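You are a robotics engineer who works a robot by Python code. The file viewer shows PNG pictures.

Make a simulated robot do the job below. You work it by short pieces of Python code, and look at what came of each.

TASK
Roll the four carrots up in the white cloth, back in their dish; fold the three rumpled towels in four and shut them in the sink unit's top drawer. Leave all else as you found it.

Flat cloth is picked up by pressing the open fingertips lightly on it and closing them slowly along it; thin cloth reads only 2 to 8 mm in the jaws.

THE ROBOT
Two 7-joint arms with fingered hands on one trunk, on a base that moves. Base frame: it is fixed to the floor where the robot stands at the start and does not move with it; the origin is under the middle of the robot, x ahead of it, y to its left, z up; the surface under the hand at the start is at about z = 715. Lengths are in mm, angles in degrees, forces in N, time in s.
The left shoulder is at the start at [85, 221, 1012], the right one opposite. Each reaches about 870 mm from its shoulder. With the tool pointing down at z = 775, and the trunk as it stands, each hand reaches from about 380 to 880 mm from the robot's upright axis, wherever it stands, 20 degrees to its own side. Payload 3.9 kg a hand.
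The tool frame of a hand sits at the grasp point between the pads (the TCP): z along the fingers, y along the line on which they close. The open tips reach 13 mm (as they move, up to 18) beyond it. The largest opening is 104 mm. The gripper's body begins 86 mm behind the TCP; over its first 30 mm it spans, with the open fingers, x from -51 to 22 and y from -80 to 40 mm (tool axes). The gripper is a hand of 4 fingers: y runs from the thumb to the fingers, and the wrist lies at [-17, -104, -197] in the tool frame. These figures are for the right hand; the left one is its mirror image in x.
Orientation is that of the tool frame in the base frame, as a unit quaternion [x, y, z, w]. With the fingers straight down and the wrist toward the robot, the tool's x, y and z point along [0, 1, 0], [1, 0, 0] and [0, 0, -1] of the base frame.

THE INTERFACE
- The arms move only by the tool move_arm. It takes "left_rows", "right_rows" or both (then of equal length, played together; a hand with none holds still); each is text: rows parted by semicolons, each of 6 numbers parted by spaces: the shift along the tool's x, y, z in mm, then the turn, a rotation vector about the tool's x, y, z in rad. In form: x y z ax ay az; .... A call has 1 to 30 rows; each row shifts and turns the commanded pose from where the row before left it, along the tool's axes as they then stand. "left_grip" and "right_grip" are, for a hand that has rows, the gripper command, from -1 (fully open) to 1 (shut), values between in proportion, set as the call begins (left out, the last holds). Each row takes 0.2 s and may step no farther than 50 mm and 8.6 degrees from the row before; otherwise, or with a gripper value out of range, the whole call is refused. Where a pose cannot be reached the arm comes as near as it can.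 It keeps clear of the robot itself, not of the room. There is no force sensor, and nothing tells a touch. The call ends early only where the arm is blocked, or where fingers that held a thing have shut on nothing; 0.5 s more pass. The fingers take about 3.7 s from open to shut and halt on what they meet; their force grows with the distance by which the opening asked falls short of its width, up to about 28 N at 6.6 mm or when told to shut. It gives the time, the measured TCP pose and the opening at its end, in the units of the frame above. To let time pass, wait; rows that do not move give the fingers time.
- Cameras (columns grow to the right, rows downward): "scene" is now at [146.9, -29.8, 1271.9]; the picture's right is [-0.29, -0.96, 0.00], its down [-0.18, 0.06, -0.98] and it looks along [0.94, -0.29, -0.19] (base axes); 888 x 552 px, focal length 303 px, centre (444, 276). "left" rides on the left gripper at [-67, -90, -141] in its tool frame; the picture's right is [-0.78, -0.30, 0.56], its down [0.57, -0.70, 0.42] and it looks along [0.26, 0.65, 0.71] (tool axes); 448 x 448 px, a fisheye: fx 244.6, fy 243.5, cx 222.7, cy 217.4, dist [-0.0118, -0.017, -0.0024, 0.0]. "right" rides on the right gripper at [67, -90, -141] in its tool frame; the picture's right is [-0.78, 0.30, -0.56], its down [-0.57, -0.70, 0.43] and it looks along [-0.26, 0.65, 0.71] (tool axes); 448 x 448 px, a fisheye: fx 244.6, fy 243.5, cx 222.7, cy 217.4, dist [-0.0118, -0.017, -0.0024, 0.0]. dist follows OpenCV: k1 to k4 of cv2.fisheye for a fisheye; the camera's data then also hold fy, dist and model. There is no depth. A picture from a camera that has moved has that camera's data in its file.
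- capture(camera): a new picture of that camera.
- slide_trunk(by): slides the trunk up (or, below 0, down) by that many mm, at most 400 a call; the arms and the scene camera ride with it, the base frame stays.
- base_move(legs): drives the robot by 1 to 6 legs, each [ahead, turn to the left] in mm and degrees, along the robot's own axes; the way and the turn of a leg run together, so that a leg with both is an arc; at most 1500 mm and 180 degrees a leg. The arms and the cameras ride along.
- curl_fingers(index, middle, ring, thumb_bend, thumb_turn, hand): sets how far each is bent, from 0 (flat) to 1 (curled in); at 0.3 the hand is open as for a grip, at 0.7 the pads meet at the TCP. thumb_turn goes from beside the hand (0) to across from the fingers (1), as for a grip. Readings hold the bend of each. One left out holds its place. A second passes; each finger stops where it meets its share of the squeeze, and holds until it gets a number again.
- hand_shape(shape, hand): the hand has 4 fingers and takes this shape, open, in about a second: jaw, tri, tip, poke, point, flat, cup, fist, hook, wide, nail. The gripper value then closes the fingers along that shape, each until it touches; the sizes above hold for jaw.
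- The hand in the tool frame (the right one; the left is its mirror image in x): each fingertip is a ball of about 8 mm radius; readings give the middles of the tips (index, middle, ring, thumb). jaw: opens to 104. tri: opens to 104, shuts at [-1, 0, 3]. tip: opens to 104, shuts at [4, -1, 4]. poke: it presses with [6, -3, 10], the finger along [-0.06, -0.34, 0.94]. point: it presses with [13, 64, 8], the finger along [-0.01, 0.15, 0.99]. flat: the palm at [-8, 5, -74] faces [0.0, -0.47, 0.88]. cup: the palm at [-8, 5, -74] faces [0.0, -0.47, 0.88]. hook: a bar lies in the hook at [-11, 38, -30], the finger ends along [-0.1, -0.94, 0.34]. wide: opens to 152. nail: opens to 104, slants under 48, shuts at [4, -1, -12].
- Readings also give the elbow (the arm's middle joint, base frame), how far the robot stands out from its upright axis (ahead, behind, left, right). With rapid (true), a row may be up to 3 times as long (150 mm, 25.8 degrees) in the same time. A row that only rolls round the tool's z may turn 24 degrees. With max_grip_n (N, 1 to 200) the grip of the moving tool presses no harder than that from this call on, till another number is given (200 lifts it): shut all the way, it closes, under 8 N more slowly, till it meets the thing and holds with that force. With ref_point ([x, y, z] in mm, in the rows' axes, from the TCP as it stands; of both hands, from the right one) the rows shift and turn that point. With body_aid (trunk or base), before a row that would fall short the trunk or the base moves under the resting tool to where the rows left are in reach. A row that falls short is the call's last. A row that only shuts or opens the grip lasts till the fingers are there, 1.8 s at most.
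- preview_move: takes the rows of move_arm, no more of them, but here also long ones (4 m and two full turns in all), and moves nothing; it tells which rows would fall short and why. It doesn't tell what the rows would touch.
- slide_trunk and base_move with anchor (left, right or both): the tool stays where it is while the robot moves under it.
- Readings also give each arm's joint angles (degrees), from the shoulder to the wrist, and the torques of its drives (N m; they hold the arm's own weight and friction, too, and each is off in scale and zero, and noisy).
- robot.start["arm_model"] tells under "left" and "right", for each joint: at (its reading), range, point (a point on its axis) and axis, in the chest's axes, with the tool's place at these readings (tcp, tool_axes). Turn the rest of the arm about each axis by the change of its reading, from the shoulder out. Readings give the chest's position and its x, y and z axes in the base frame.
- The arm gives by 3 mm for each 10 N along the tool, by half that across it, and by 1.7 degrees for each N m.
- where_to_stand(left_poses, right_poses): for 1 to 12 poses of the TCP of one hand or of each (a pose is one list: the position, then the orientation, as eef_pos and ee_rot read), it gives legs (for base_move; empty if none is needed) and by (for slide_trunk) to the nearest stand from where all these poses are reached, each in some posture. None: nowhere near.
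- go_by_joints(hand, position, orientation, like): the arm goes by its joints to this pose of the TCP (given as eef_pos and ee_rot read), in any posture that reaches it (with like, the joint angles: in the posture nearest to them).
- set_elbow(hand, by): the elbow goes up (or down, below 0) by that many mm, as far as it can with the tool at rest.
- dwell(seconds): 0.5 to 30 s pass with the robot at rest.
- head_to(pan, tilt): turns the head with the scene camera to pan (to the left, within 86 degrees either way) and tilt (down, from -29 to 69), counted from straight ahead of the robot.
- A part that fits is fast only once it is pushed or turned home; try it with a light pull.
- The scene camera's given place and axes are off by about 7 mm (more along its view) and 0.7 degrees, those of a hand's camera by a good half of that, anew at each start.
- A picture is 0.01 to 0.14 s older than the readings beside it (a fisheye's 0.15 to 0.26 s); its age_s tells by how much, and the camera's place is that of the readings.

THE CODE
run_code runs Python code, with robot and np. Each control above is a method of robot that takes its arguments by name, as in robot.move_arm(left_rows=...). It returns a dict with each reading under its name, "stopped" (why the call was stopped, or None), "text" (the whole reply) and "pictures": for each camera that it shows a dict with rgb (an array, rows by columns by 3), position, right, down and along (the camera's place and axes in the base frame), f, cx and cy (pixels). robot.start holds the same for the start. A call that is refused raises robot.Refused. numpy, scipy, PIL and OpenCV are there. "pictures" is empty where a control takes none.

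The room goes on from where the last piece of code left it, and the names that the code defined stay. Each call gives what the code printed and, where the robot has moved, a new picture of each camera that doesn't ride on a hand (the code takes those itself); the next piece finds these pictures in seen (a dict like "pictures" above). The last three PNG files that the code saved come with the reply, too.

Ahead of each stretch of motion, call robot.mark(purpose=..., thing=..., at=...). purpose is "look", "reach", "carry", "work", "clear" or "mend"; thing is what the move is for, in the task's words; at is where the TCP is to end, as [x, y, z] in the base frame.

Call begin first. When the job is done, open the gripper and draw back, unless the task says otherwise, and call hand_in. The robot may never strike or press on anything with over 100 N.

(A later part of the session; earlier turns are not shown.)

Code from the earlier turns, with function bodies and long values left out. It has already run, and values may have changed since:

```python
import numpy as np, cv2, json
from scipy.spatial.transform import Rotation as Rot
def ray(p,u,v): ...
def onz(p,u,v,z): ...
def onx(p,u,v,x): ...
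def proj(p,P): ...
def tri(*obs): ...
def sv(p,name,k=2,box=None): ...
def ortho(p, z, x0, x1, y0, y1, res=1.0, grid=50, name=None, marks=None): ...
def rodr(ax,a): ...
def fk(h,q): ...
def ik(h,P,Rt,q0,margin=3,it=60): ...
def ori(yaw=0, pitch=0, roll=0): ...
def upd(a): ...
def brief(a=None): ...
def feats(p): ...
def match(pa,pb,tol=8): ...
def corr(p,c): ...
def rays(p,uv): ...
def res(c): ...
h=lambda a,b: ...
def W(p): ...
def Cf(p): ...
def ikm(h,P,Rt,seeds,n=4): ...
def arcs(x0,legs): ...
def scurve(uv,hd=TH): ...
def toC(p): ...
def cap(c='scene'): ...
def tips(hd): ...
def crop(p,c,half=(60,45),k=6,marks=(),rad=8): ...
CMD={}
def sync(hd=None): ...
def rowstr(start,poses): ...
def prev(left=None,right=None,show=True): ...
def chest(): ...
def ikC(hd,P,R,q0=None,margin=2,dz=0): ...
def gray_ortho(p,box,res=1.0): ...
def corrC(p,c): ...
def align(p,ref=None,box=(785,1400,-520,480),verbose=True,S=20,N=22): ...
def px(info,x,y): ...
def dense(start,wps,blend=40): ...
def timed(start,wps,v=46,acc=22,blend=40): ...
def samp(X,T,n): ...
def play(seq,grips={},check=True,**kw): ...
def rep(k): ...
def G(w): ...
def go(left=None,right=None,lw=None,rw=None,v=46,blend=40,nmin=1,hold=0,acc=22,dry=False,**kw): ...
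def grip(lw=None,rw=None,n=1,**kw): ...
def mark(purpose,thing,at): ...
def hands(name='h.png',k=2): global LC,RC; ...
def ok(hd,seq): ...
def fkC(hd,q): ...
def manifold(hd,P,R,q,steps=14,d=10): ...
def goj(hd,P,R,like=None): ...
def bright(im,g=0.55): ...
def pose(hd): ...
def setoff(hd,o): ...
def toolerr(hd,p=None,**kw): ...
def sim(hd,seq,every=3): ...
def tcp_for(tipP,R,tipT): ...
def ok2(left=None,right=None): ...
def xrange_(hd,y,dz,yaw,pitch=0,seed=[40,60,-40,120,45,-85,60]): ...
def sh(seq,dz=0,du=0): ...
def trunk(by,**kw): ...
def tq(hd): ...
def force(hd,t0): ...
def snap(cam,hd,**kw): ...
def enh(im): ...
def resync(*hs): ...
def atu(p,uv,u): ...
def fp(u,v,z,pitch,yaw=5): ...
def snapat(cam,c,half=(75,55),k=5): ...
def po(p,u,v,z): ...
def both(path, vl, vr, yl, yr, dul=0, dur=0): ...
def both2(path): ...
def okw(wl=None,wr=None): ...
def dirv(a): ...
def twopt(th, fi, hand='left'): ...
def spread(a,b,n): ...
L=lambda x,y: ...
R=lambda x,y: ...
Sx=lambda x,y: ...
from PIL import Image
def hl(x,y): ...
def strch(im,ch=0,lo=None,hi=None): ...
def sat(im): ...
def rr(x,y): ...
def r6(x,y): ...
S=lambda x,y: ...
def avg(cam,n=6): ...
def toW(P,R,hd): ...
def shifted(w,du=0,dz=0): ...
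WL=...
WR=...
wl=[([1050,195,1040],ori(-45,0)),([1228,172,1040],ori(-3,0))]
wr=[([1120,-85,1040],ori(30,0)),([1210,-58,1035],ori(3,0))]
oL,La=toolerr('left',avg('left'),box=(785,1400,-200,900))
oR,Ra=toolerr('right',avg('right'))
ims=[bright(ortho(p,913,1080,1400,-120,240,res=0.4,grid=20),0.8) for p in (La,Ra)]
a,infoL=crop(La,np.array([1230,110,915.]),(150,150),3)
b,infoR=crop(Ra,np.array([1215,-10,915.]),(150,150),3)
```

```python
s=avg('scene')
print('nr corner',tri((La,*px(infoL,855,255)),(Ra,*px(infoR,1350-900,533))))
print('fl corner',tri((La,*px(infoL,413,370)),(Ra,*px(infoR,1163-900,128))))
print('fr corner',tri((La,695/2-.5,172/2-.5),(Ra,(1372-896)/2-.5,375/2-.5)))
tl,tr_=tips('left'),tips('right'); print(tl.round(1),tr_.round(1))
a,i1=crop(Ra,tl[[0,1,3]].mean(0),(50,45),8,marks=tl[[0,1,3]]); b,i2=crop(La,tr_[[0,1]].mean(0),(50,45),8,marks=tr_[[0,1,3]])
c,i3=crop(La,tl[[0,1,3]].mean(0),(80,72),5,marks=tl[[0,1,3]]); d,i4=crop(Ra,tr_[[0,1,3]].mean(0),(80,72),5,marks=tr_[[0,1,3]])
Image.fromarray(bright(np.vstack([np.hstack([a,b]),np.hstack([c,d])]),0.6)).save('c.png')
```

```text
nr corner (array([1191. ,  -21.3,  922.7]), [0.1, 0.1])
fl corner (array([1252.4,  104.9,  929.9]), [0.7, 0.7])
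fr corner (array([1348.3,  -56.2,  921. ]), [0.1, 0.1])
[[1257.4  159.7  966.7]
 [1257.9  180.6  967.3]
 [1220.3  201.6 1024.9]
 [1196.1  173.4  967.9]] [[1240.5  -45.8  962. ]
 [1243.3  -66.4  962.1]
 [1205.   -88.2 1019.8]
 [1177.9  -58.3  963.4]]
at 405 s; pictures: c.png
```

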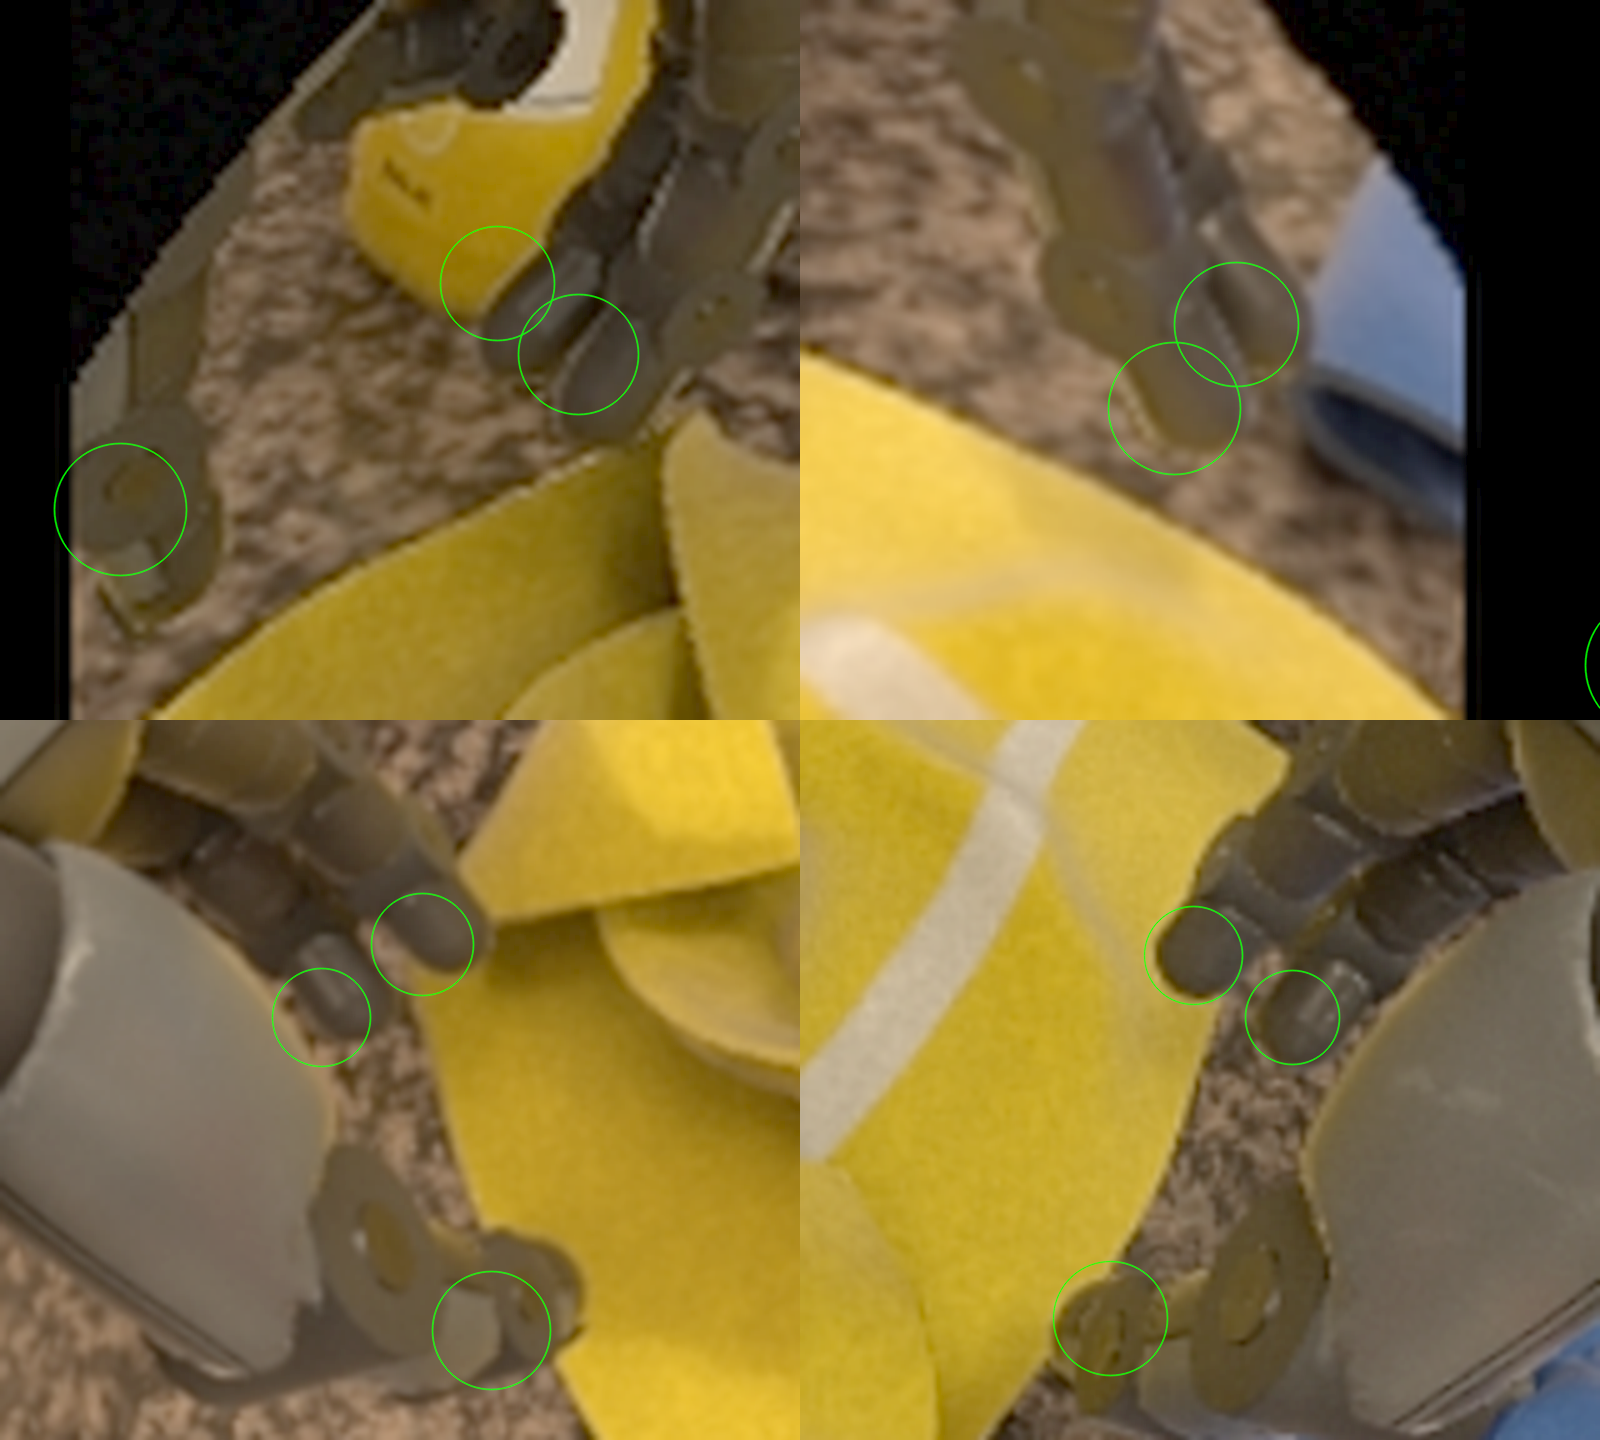

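```python
setoff('left',np.array([-6,-1.5,-7.5])); setoff('right',np.array([6.5,3.1,1.0])); sync()
RLy,RRy=ori(-5,0),ori(2,0)
mark('reach','yellow towel',[1243,174,921])
wl=[([1240,175,950],RLy),([1243,174,924],RLy,0.5)]; wr=[([1218,-61,948],RRy),([1219,-61,924],RRy,0.5)]
r=go(left=wl,right=wr,v=20,acc=10,blend=10)
print(tips('left').round(1),tips('right').round(1))
hands('h.png',2)
```

```text
left at [1243.3  173.9  926.2] err [ 0.3 -0.1  2.2] [ 0.  -0.3  0.3] w 45.2 q [71, 8, -48, 33, 36, -54, 35] t 406.2
right at [1218.4  -61.4  923.5] err [-0.6 -0.4 -0.5] [-0.1  0.1 -0.3] w 47.7 q [94, 46, -122, 74, 75, -26, 67] t 406.2
[[1273.   161.7  922.1]
 [1272.8  182.2  922.2]
 [1237.9  204.5  980.5]
 [1210.9  176.4  923.2]] [[1248.8  -50.7  919.5]
 [1251.   -71.4  919.7]
 [1212.2  -92.2  977.5]
 [1185.9  -61.6  921. ]]
at 407 s; pictures: scene, h.png
```

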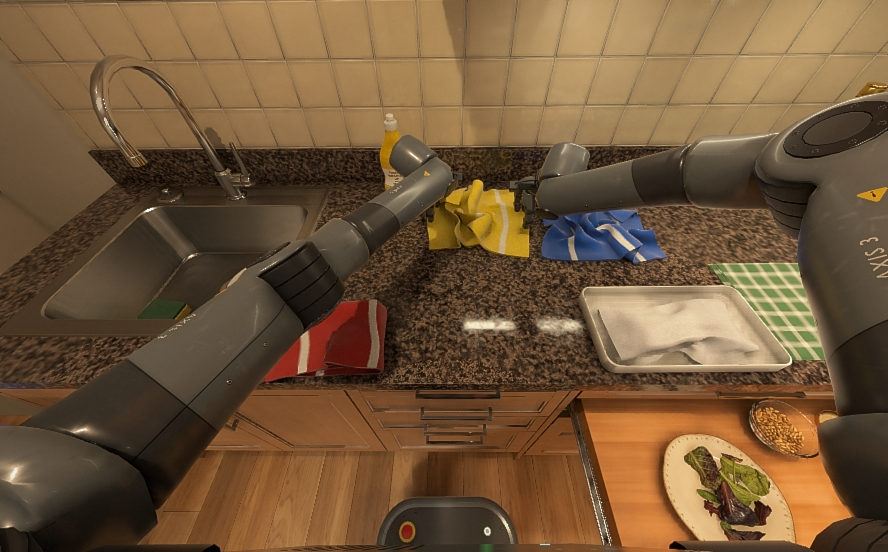

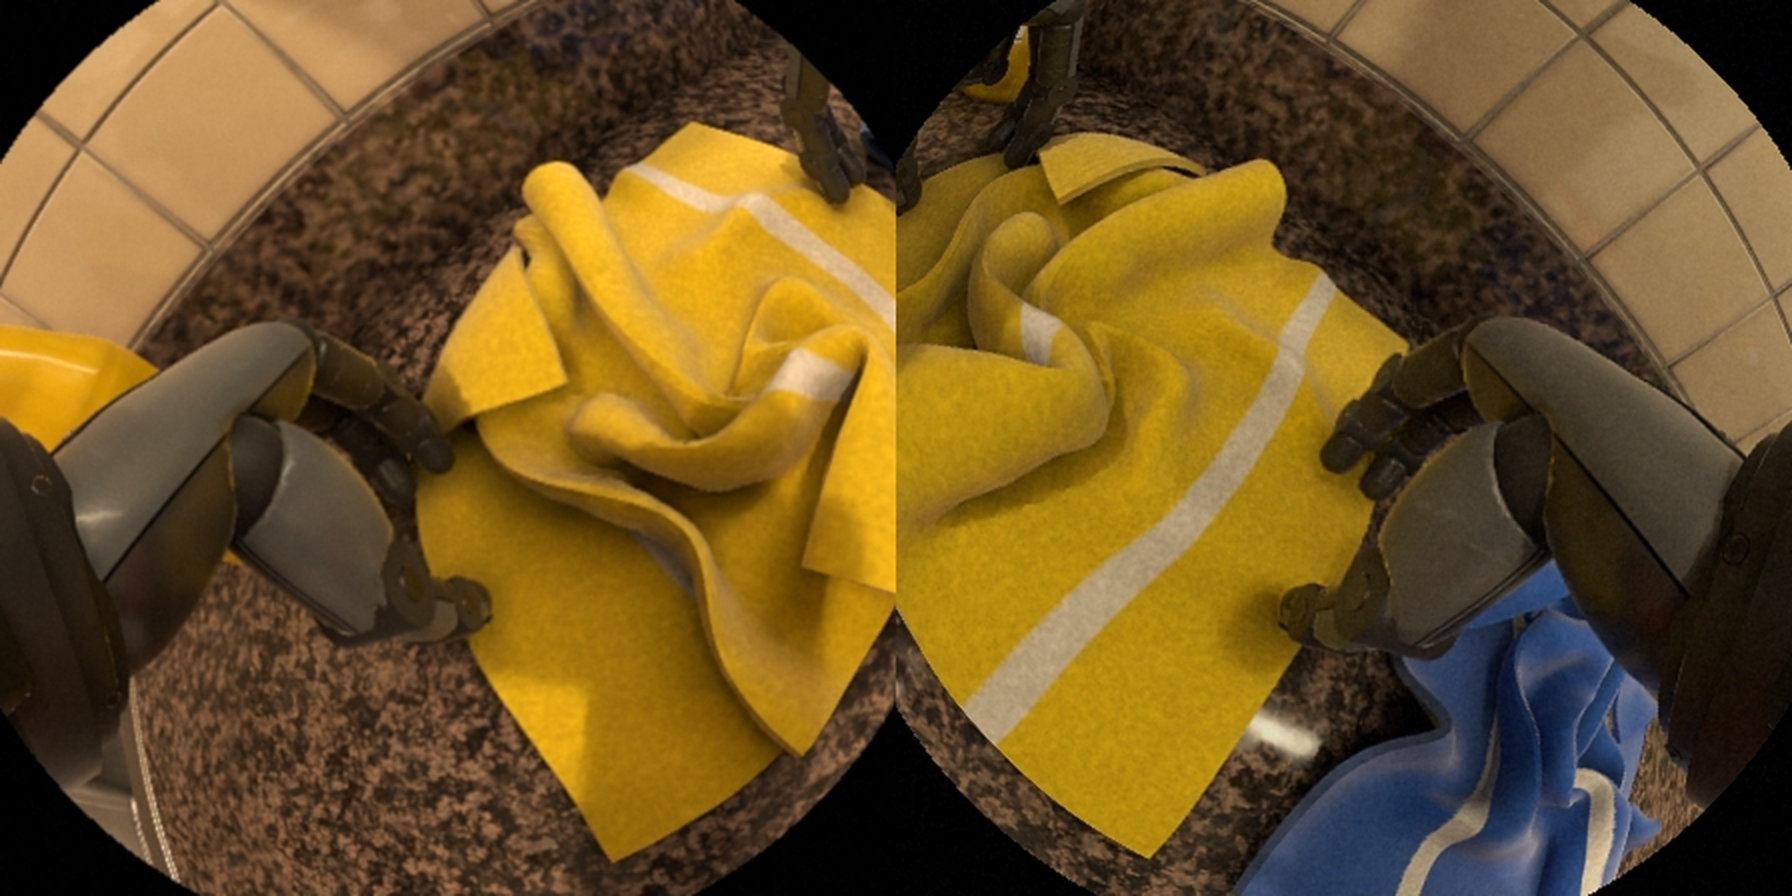

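```python
oL,La=toolerr('left',avg('left'),box=(785,1400,-200,900)); oR,Ra=toolerr('right',avg('right'))
s=avg('scene')
ims=[bright(ortho(p,913,1060,1400,-120,240,res=0.6,grid=20),0.8) for p in (s,La,Ra)]
Image.fromarray(np.hstack(ims)).save('o.png')
print(onz(Ra,(1150-896)/2-.5,858/2-.5,912.5),onz(Ra,(1410-896)/2-.5,343/2-.5,912.5),onz(La,693/2-.5,122/2-.5,912.5),onz(La,615/2-.5,862/2-.5,912.5))
```

```text
n 59 med 0.09 c [-1.03  1.02  0.03 -4.59  0.04 -7.36]
left camera says TCP shift [ -7.2  -2.5 -10.1] OFF [-6.  -1.5 -7.5]
n 35 med 0.15 c [ 0.25 -0.82  0.46  3.04  0.66  1.63]
right camera says TCP shift [5.6 2.  2.7] OFF [6.5 3.1 1. ]
[1080.9016672   -53.83774451  912.5       ] [1360.51274192  -63.99441107  912.5       ] [1358.7499651   -64.58744966  912.5       ] [1107.87200017  177.7237905   912.5       ]
at 407 s; pictures: o.png
```

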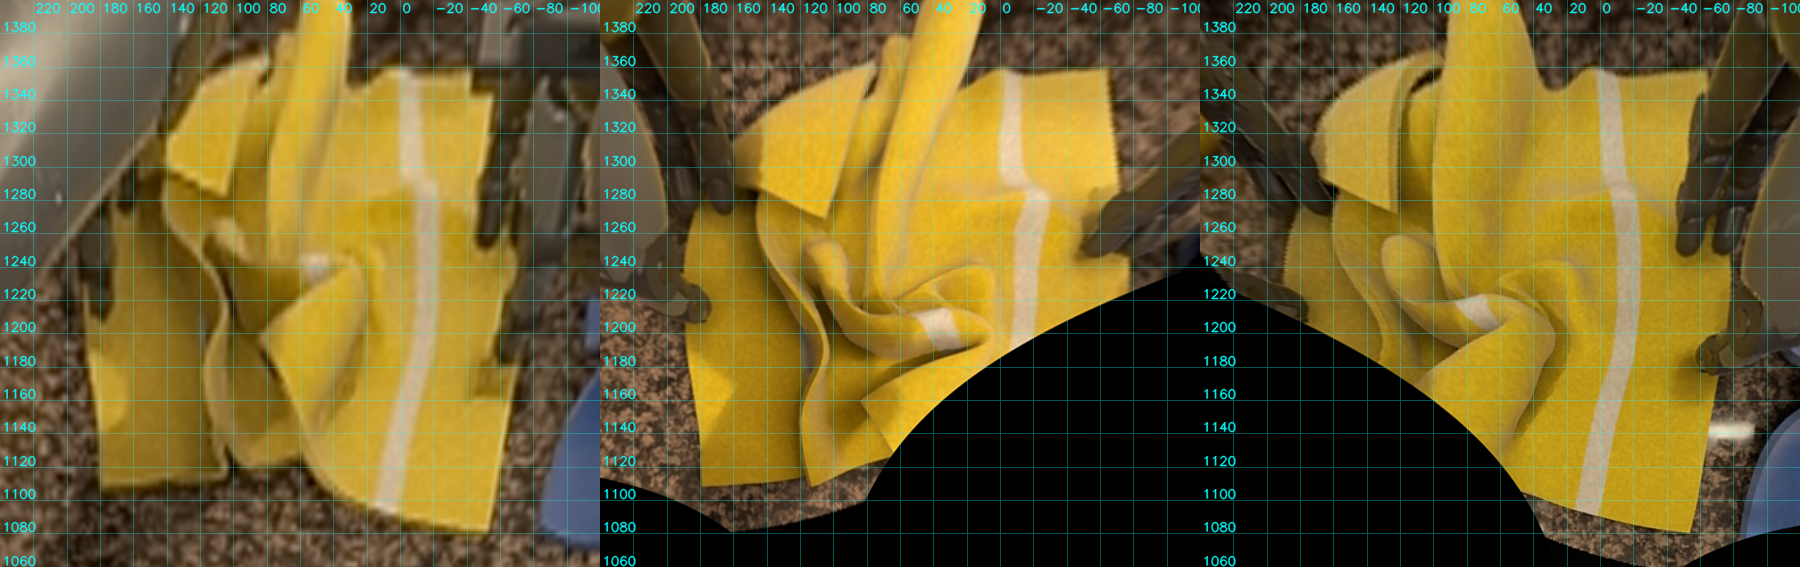

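```python
r=go(right=[([1221,-57,920],RRy)],v=8,nmin=2)
dz=pose('right')[0][2]-920; print(dz)
if dz<0.6:
    r=go(right=[([1221,-57,917],RRy)],v=8,nmin=1)
print(tips('right').round(1))
r=grip(lw=0,rw=0,n=13,max_grip_n=7)
mark('work','yellow towel',[1225,180,970])
r=go(left=[([1228,178,972],RLy)],right=[([1212,-62,972],RRy)],v=16,acc=8,lw=0,rw=0,max_grip_n=200)
hands('h.png',2)
```

```text
right at [1220.1  -57.7  920.2] err [-0.9 -0.7  0.2] [-0.1  0.1 -0.3] w 47.7 q [94, 45, -122, 73, 75, -26, 67] t 407.6
0.20000000000004547
right at [1220.6  -57.2  919.7] err [-0.4 -0.2  2.7] [-0.1  0.1 -0.3] w 47.6 q [94, 45, -122, 73, 75, -26, 67] t 408.2
[[1252.2  -46.2  915.9]
 [1253.2  -67.2  915.9]
 [1214.4  -87.9  973.7]
 [1188.1  -57.4  917.2]]
left at [1242.6  174.4  927. ] err [-0.4  0.4  3. ] [-0.2 -0.3  0.3] w 0.0 q [71, 8, -48, 33, 36, -54, 35] t 413.1
right at [1220.8  -56.5  920.6] err [-0.2  0.5  3.6] [ 0.  -0.2 -0.2] w 0.0 q [94, 45, -122, 73, 75, -26, 67] t 413.1
left at [1228.5  178.9  970.9] err [ 0.5  0.9 -1.1] [-0.2 -0.   0.5] w 0.0 q [67, 14, -44, 50, 33, -65, 38] t 414.7
right at [1212.3  -62.3  970.4] err [ 0.3 -0.3 -1.6] [-0.   0.2 -0.3] w 0.0 q [100, 51, -122, 80, 79, -30, 64] t 414.7
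at 415 s; pictures: scene, h.png
```

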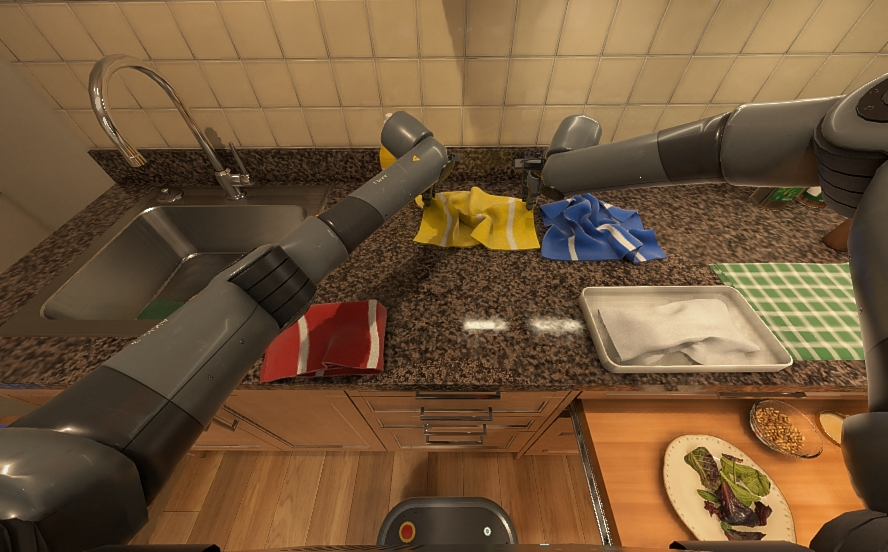

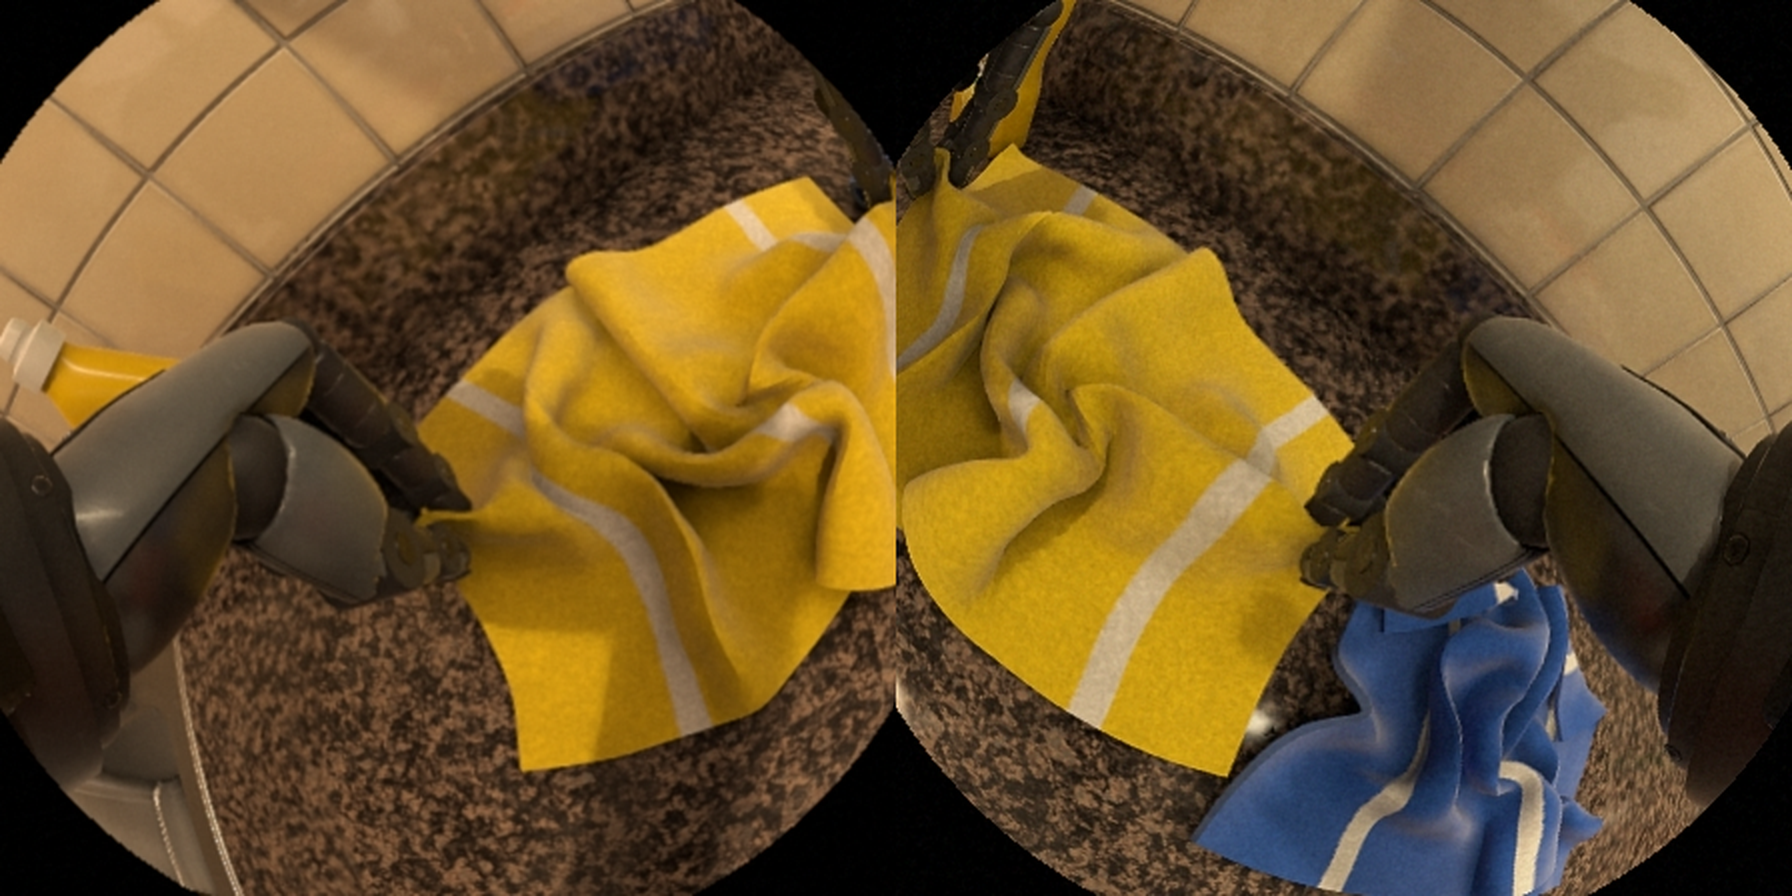

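```python
mark('work','yellow towel',[1000,330,1085])
wl=[([1160,215,985],ori(-3,0),0.7),([1080,322,1005],ori(0,-3),0.7),([1000,330,1085],ori(0,-22),0.6)]
wr=[([1160,-52,985],ori(1,0),0.5),([1080,-46,1005],ori(0,-3),0.5),([1000,-46,1085],ori(0,-22),0.6)]
print(okw(wl,wr))
def co(wl,wr,n,**kw):
    # both hands on one shared time base, by waypoint index
    from scipy.interpolate import PchipInterpolator as PI
    from scipy.spatial.transform import Slerp
    seq={}
    A={'left':[CMD['left']]+[(np.array(w[0],float),w[1]) for w in wl],'right':[CMD['right']]+[(np.array(w[0],float),w[1]) for w in wr]}
    d=np.maximum(*[np.array([max(np.linalg.norm(b[0]-a[0]),np.degrees(np.linalg.norm(Rot.from_matrix(b[1]@a[1].T).as_rotvec()))*5) for a,b in zip(A[k][:-1],A[k][1:])]) for k in A])
    T=np.r_[0,np.cumsum(d)]/d.sum()
    x=np.arange(1,n+1)/n; t=0.45*x+0.55*(3*x**2-2*x**3)
    for k in A:
        f=PI(T,np.array([a[0] for a in A[k]])); sl=Slerp(T,Rot.from_matrix([a[1] for a in A[k]]))
        seq[k]=[(f(min(tt,1)),sl(min(tt,1)).as_matrix()) for tt in t]
    return seq
seq=co(wl,wr,15)
print([round(float(np.linalg.norm(a[0]-b[0]))) for a,b in zip(seq['left'],seq['right'])])
r=play(seq)
hands('h.png',2)
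s=cap('scene'); im,info=crop(s,np.array([1000,140,1010.]),(160,100),4); Image.fromarray(bright(im,0.85)).save('c.png')
```

```text
OK
[243, 247, 254, 263, 278, 301, 327, 351, 366, 370, 373, 374, 375, 376, 376]
left at [ 999.4  329.3 1084.9] err [-0.6 -0.7 -0.1] [0.  0.  0.5] w 0.0 q [51, 52, -28, 111, 65, -109, 52] t 418.1
right at [ 999.4  -45.2 1084.1] err [-0.6  0.8 -0.9] [-0.1  0.1 -0.3] w 0.0 q [123, 75, -119, 118, 102, -60, 58] t 418.1
at 421 s; pictures: scene, h.png, c.png
```

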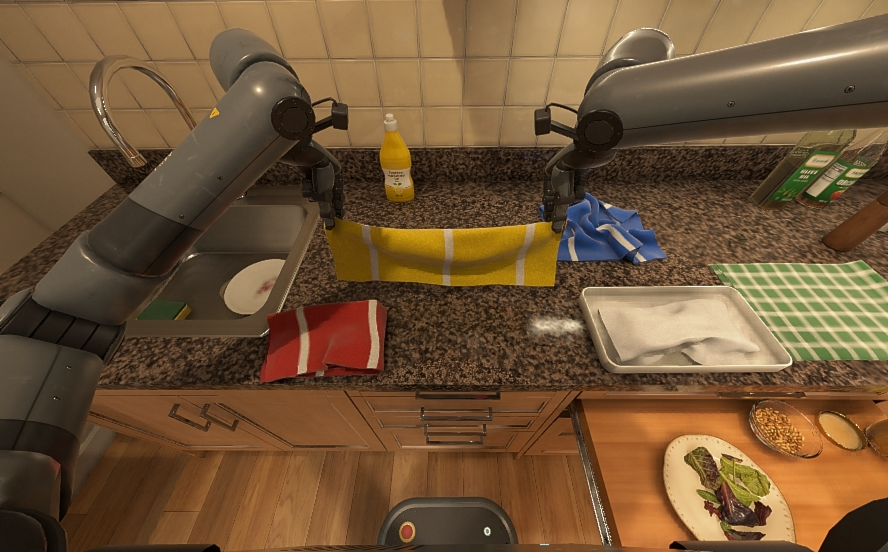

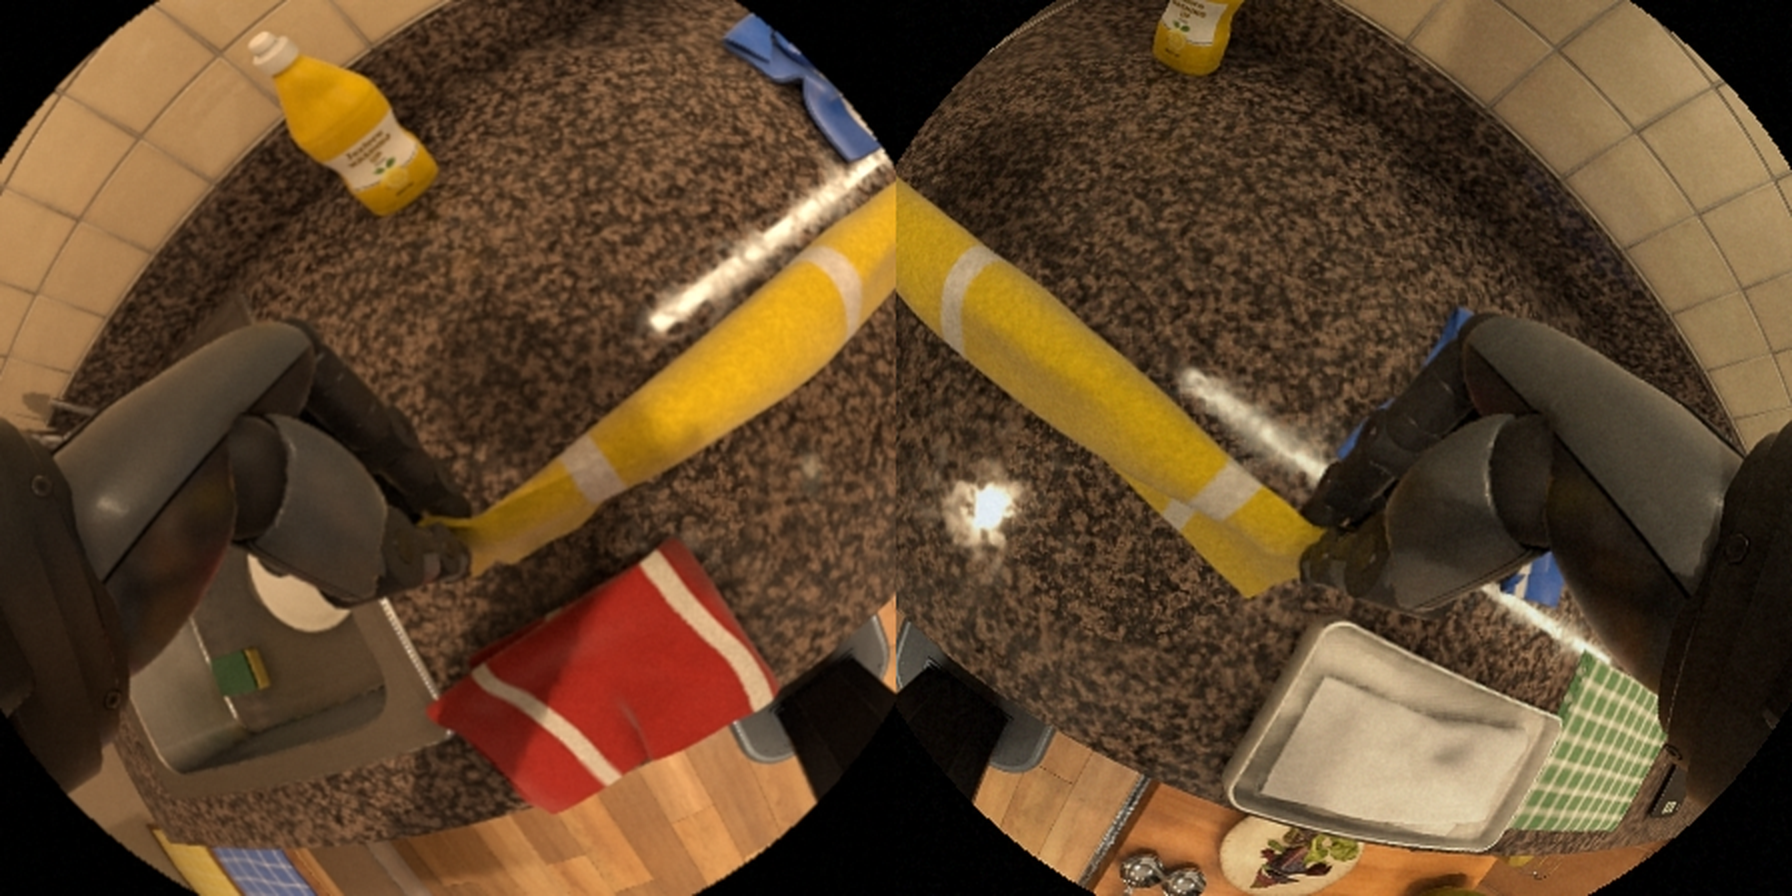

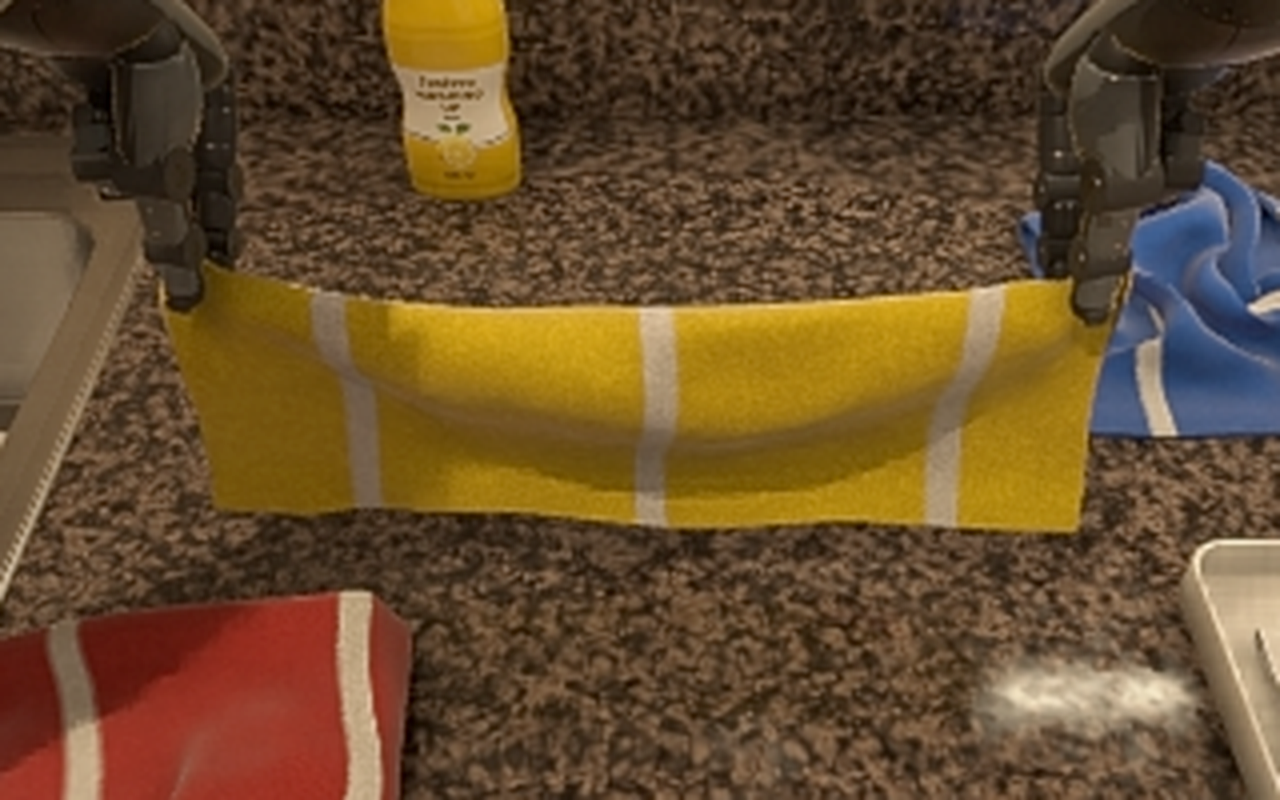

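```python
mark('work','yellow towel',[1128,335,955])
wl=[([998,334,1050],ori(0,-28)),([1035,336,1018],ori(0,-34)),([1085,336,984],ori(0,-33)),([1128,336,953],ori(0,-30))]
wr=[([998,-47,1050],ori(0,-28)),([1035,-46,1018],ori(0,-34)),([1085,-46,984],ori(0,-33)),([1128,-46,953],ori(0,-30))]
print(okw(wl,wr))
r=play(co(wl,wr,13))
hands('h.png',2)
s=cap('scene'); im,info=crop(s,np.array([1060,140,920.]),(120,70),6); Image.fromarray(bright(im,0.85)).save('c.png')
```

```text
OK
left at [1127.8  336.3  952.1] err [-0.2  0.3 -0.9] [ 0.3 -0.  -0. ] w 0.0 q [66, 36, -52, 61, 66, -88, 32] t 424.6
right at [1128.1  -45.3  951. ] err [ 0.1  0.7 -2. ] [ 0.  0. -0.] w 0.0 q [97, 44, -111, 69, 113, -60, 37] t 424.6
at 425 s; pictures: scene, h.png, c.png
```

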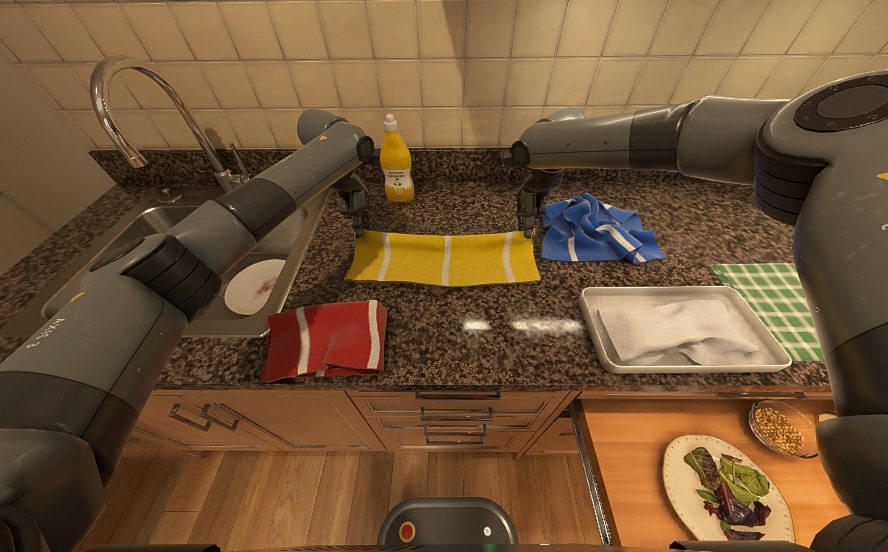

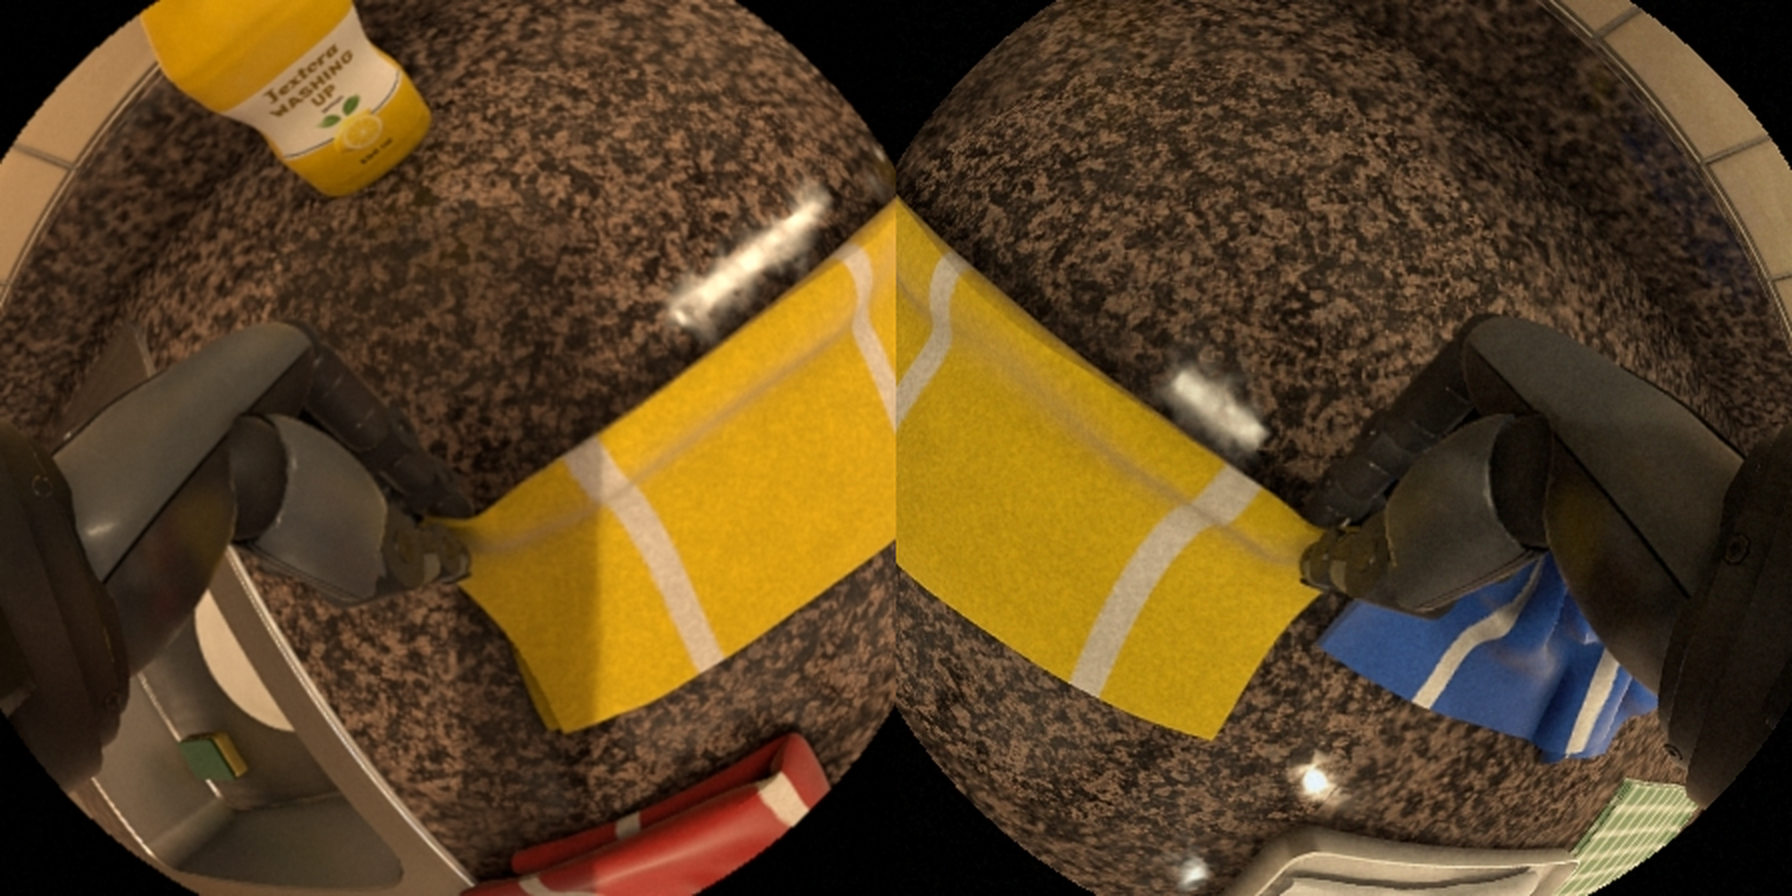

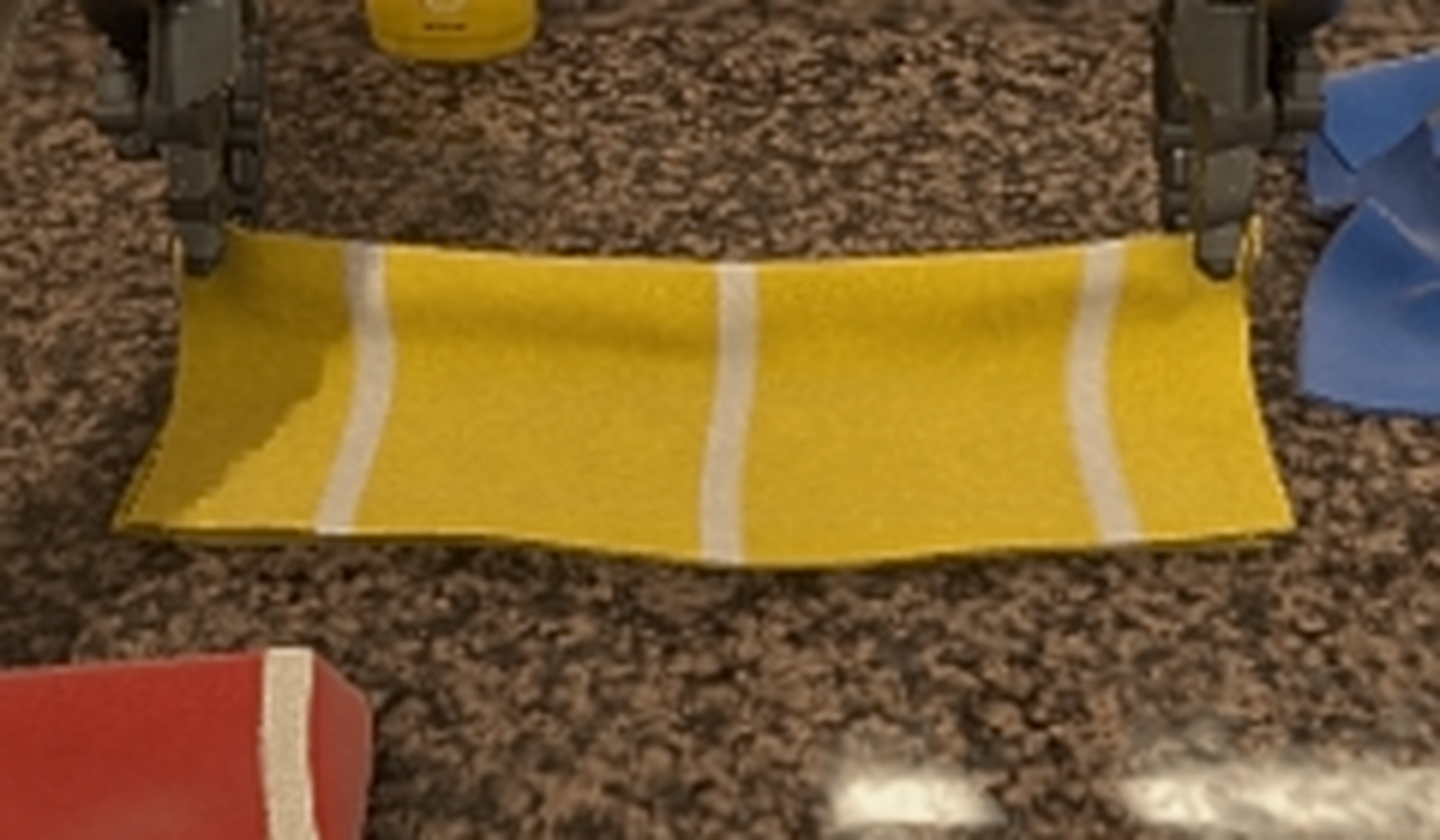

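```python
mark('clear','yellow towel',[1165,320,1005])
r=go(left=[([1140,336,950],ori(0,-30))],right=[([1140,-46,950],ori(0,-30))],lw=45,rw=45,nmin=6)
wl=[([1168,336,958],ori(0,-24)),([1172,325,1005],ori(-6,-8))]; wr=[([1168,-46,958],ori(0,-24)),([1172,-50,1010],ori(0,-8))]
r=play(co(wl,wr,6),{'left':G(48),'right':G(48)})
hands('h.png',2)
s=avg('scene'); Image.fromarray(bright(ortho(s,915,760,1340,-420,520,res=0.6,grid=50),0.8)).save('o.png')
```

```text
left at [1139.4  336.8  949.2] err [-0.6  0.8 -0.8] [ 0.3 -0.  -0. ] w 45.6 q [68, 33, -52, 55, 66, -87, 29] t 426.4
right at [1140.6  -45.6  948.8] err [ 0.6  0.4 -1.2] [ 0.  0. -0.] w 45.4 q [95, 42, -110, 63, 113, -61, 34] t 426.4
left at [1171.4  325.7 1005. ] err [-0.6  0.7  0. ] [0.3 0.1 0.2] w 47.5 q [62, 43, -49, 77, 56, -74, 34] t 428.1
right at [1171.8  -49.4 1008.8] err [-0.2  0.6 -1.2] [-0.2 -0.1 -0.3] w 47.5 q [108, 53, -122, 86, 93, -39, 57] t 428.1
at 428 s; pictures: scene, h.png, o.png
```

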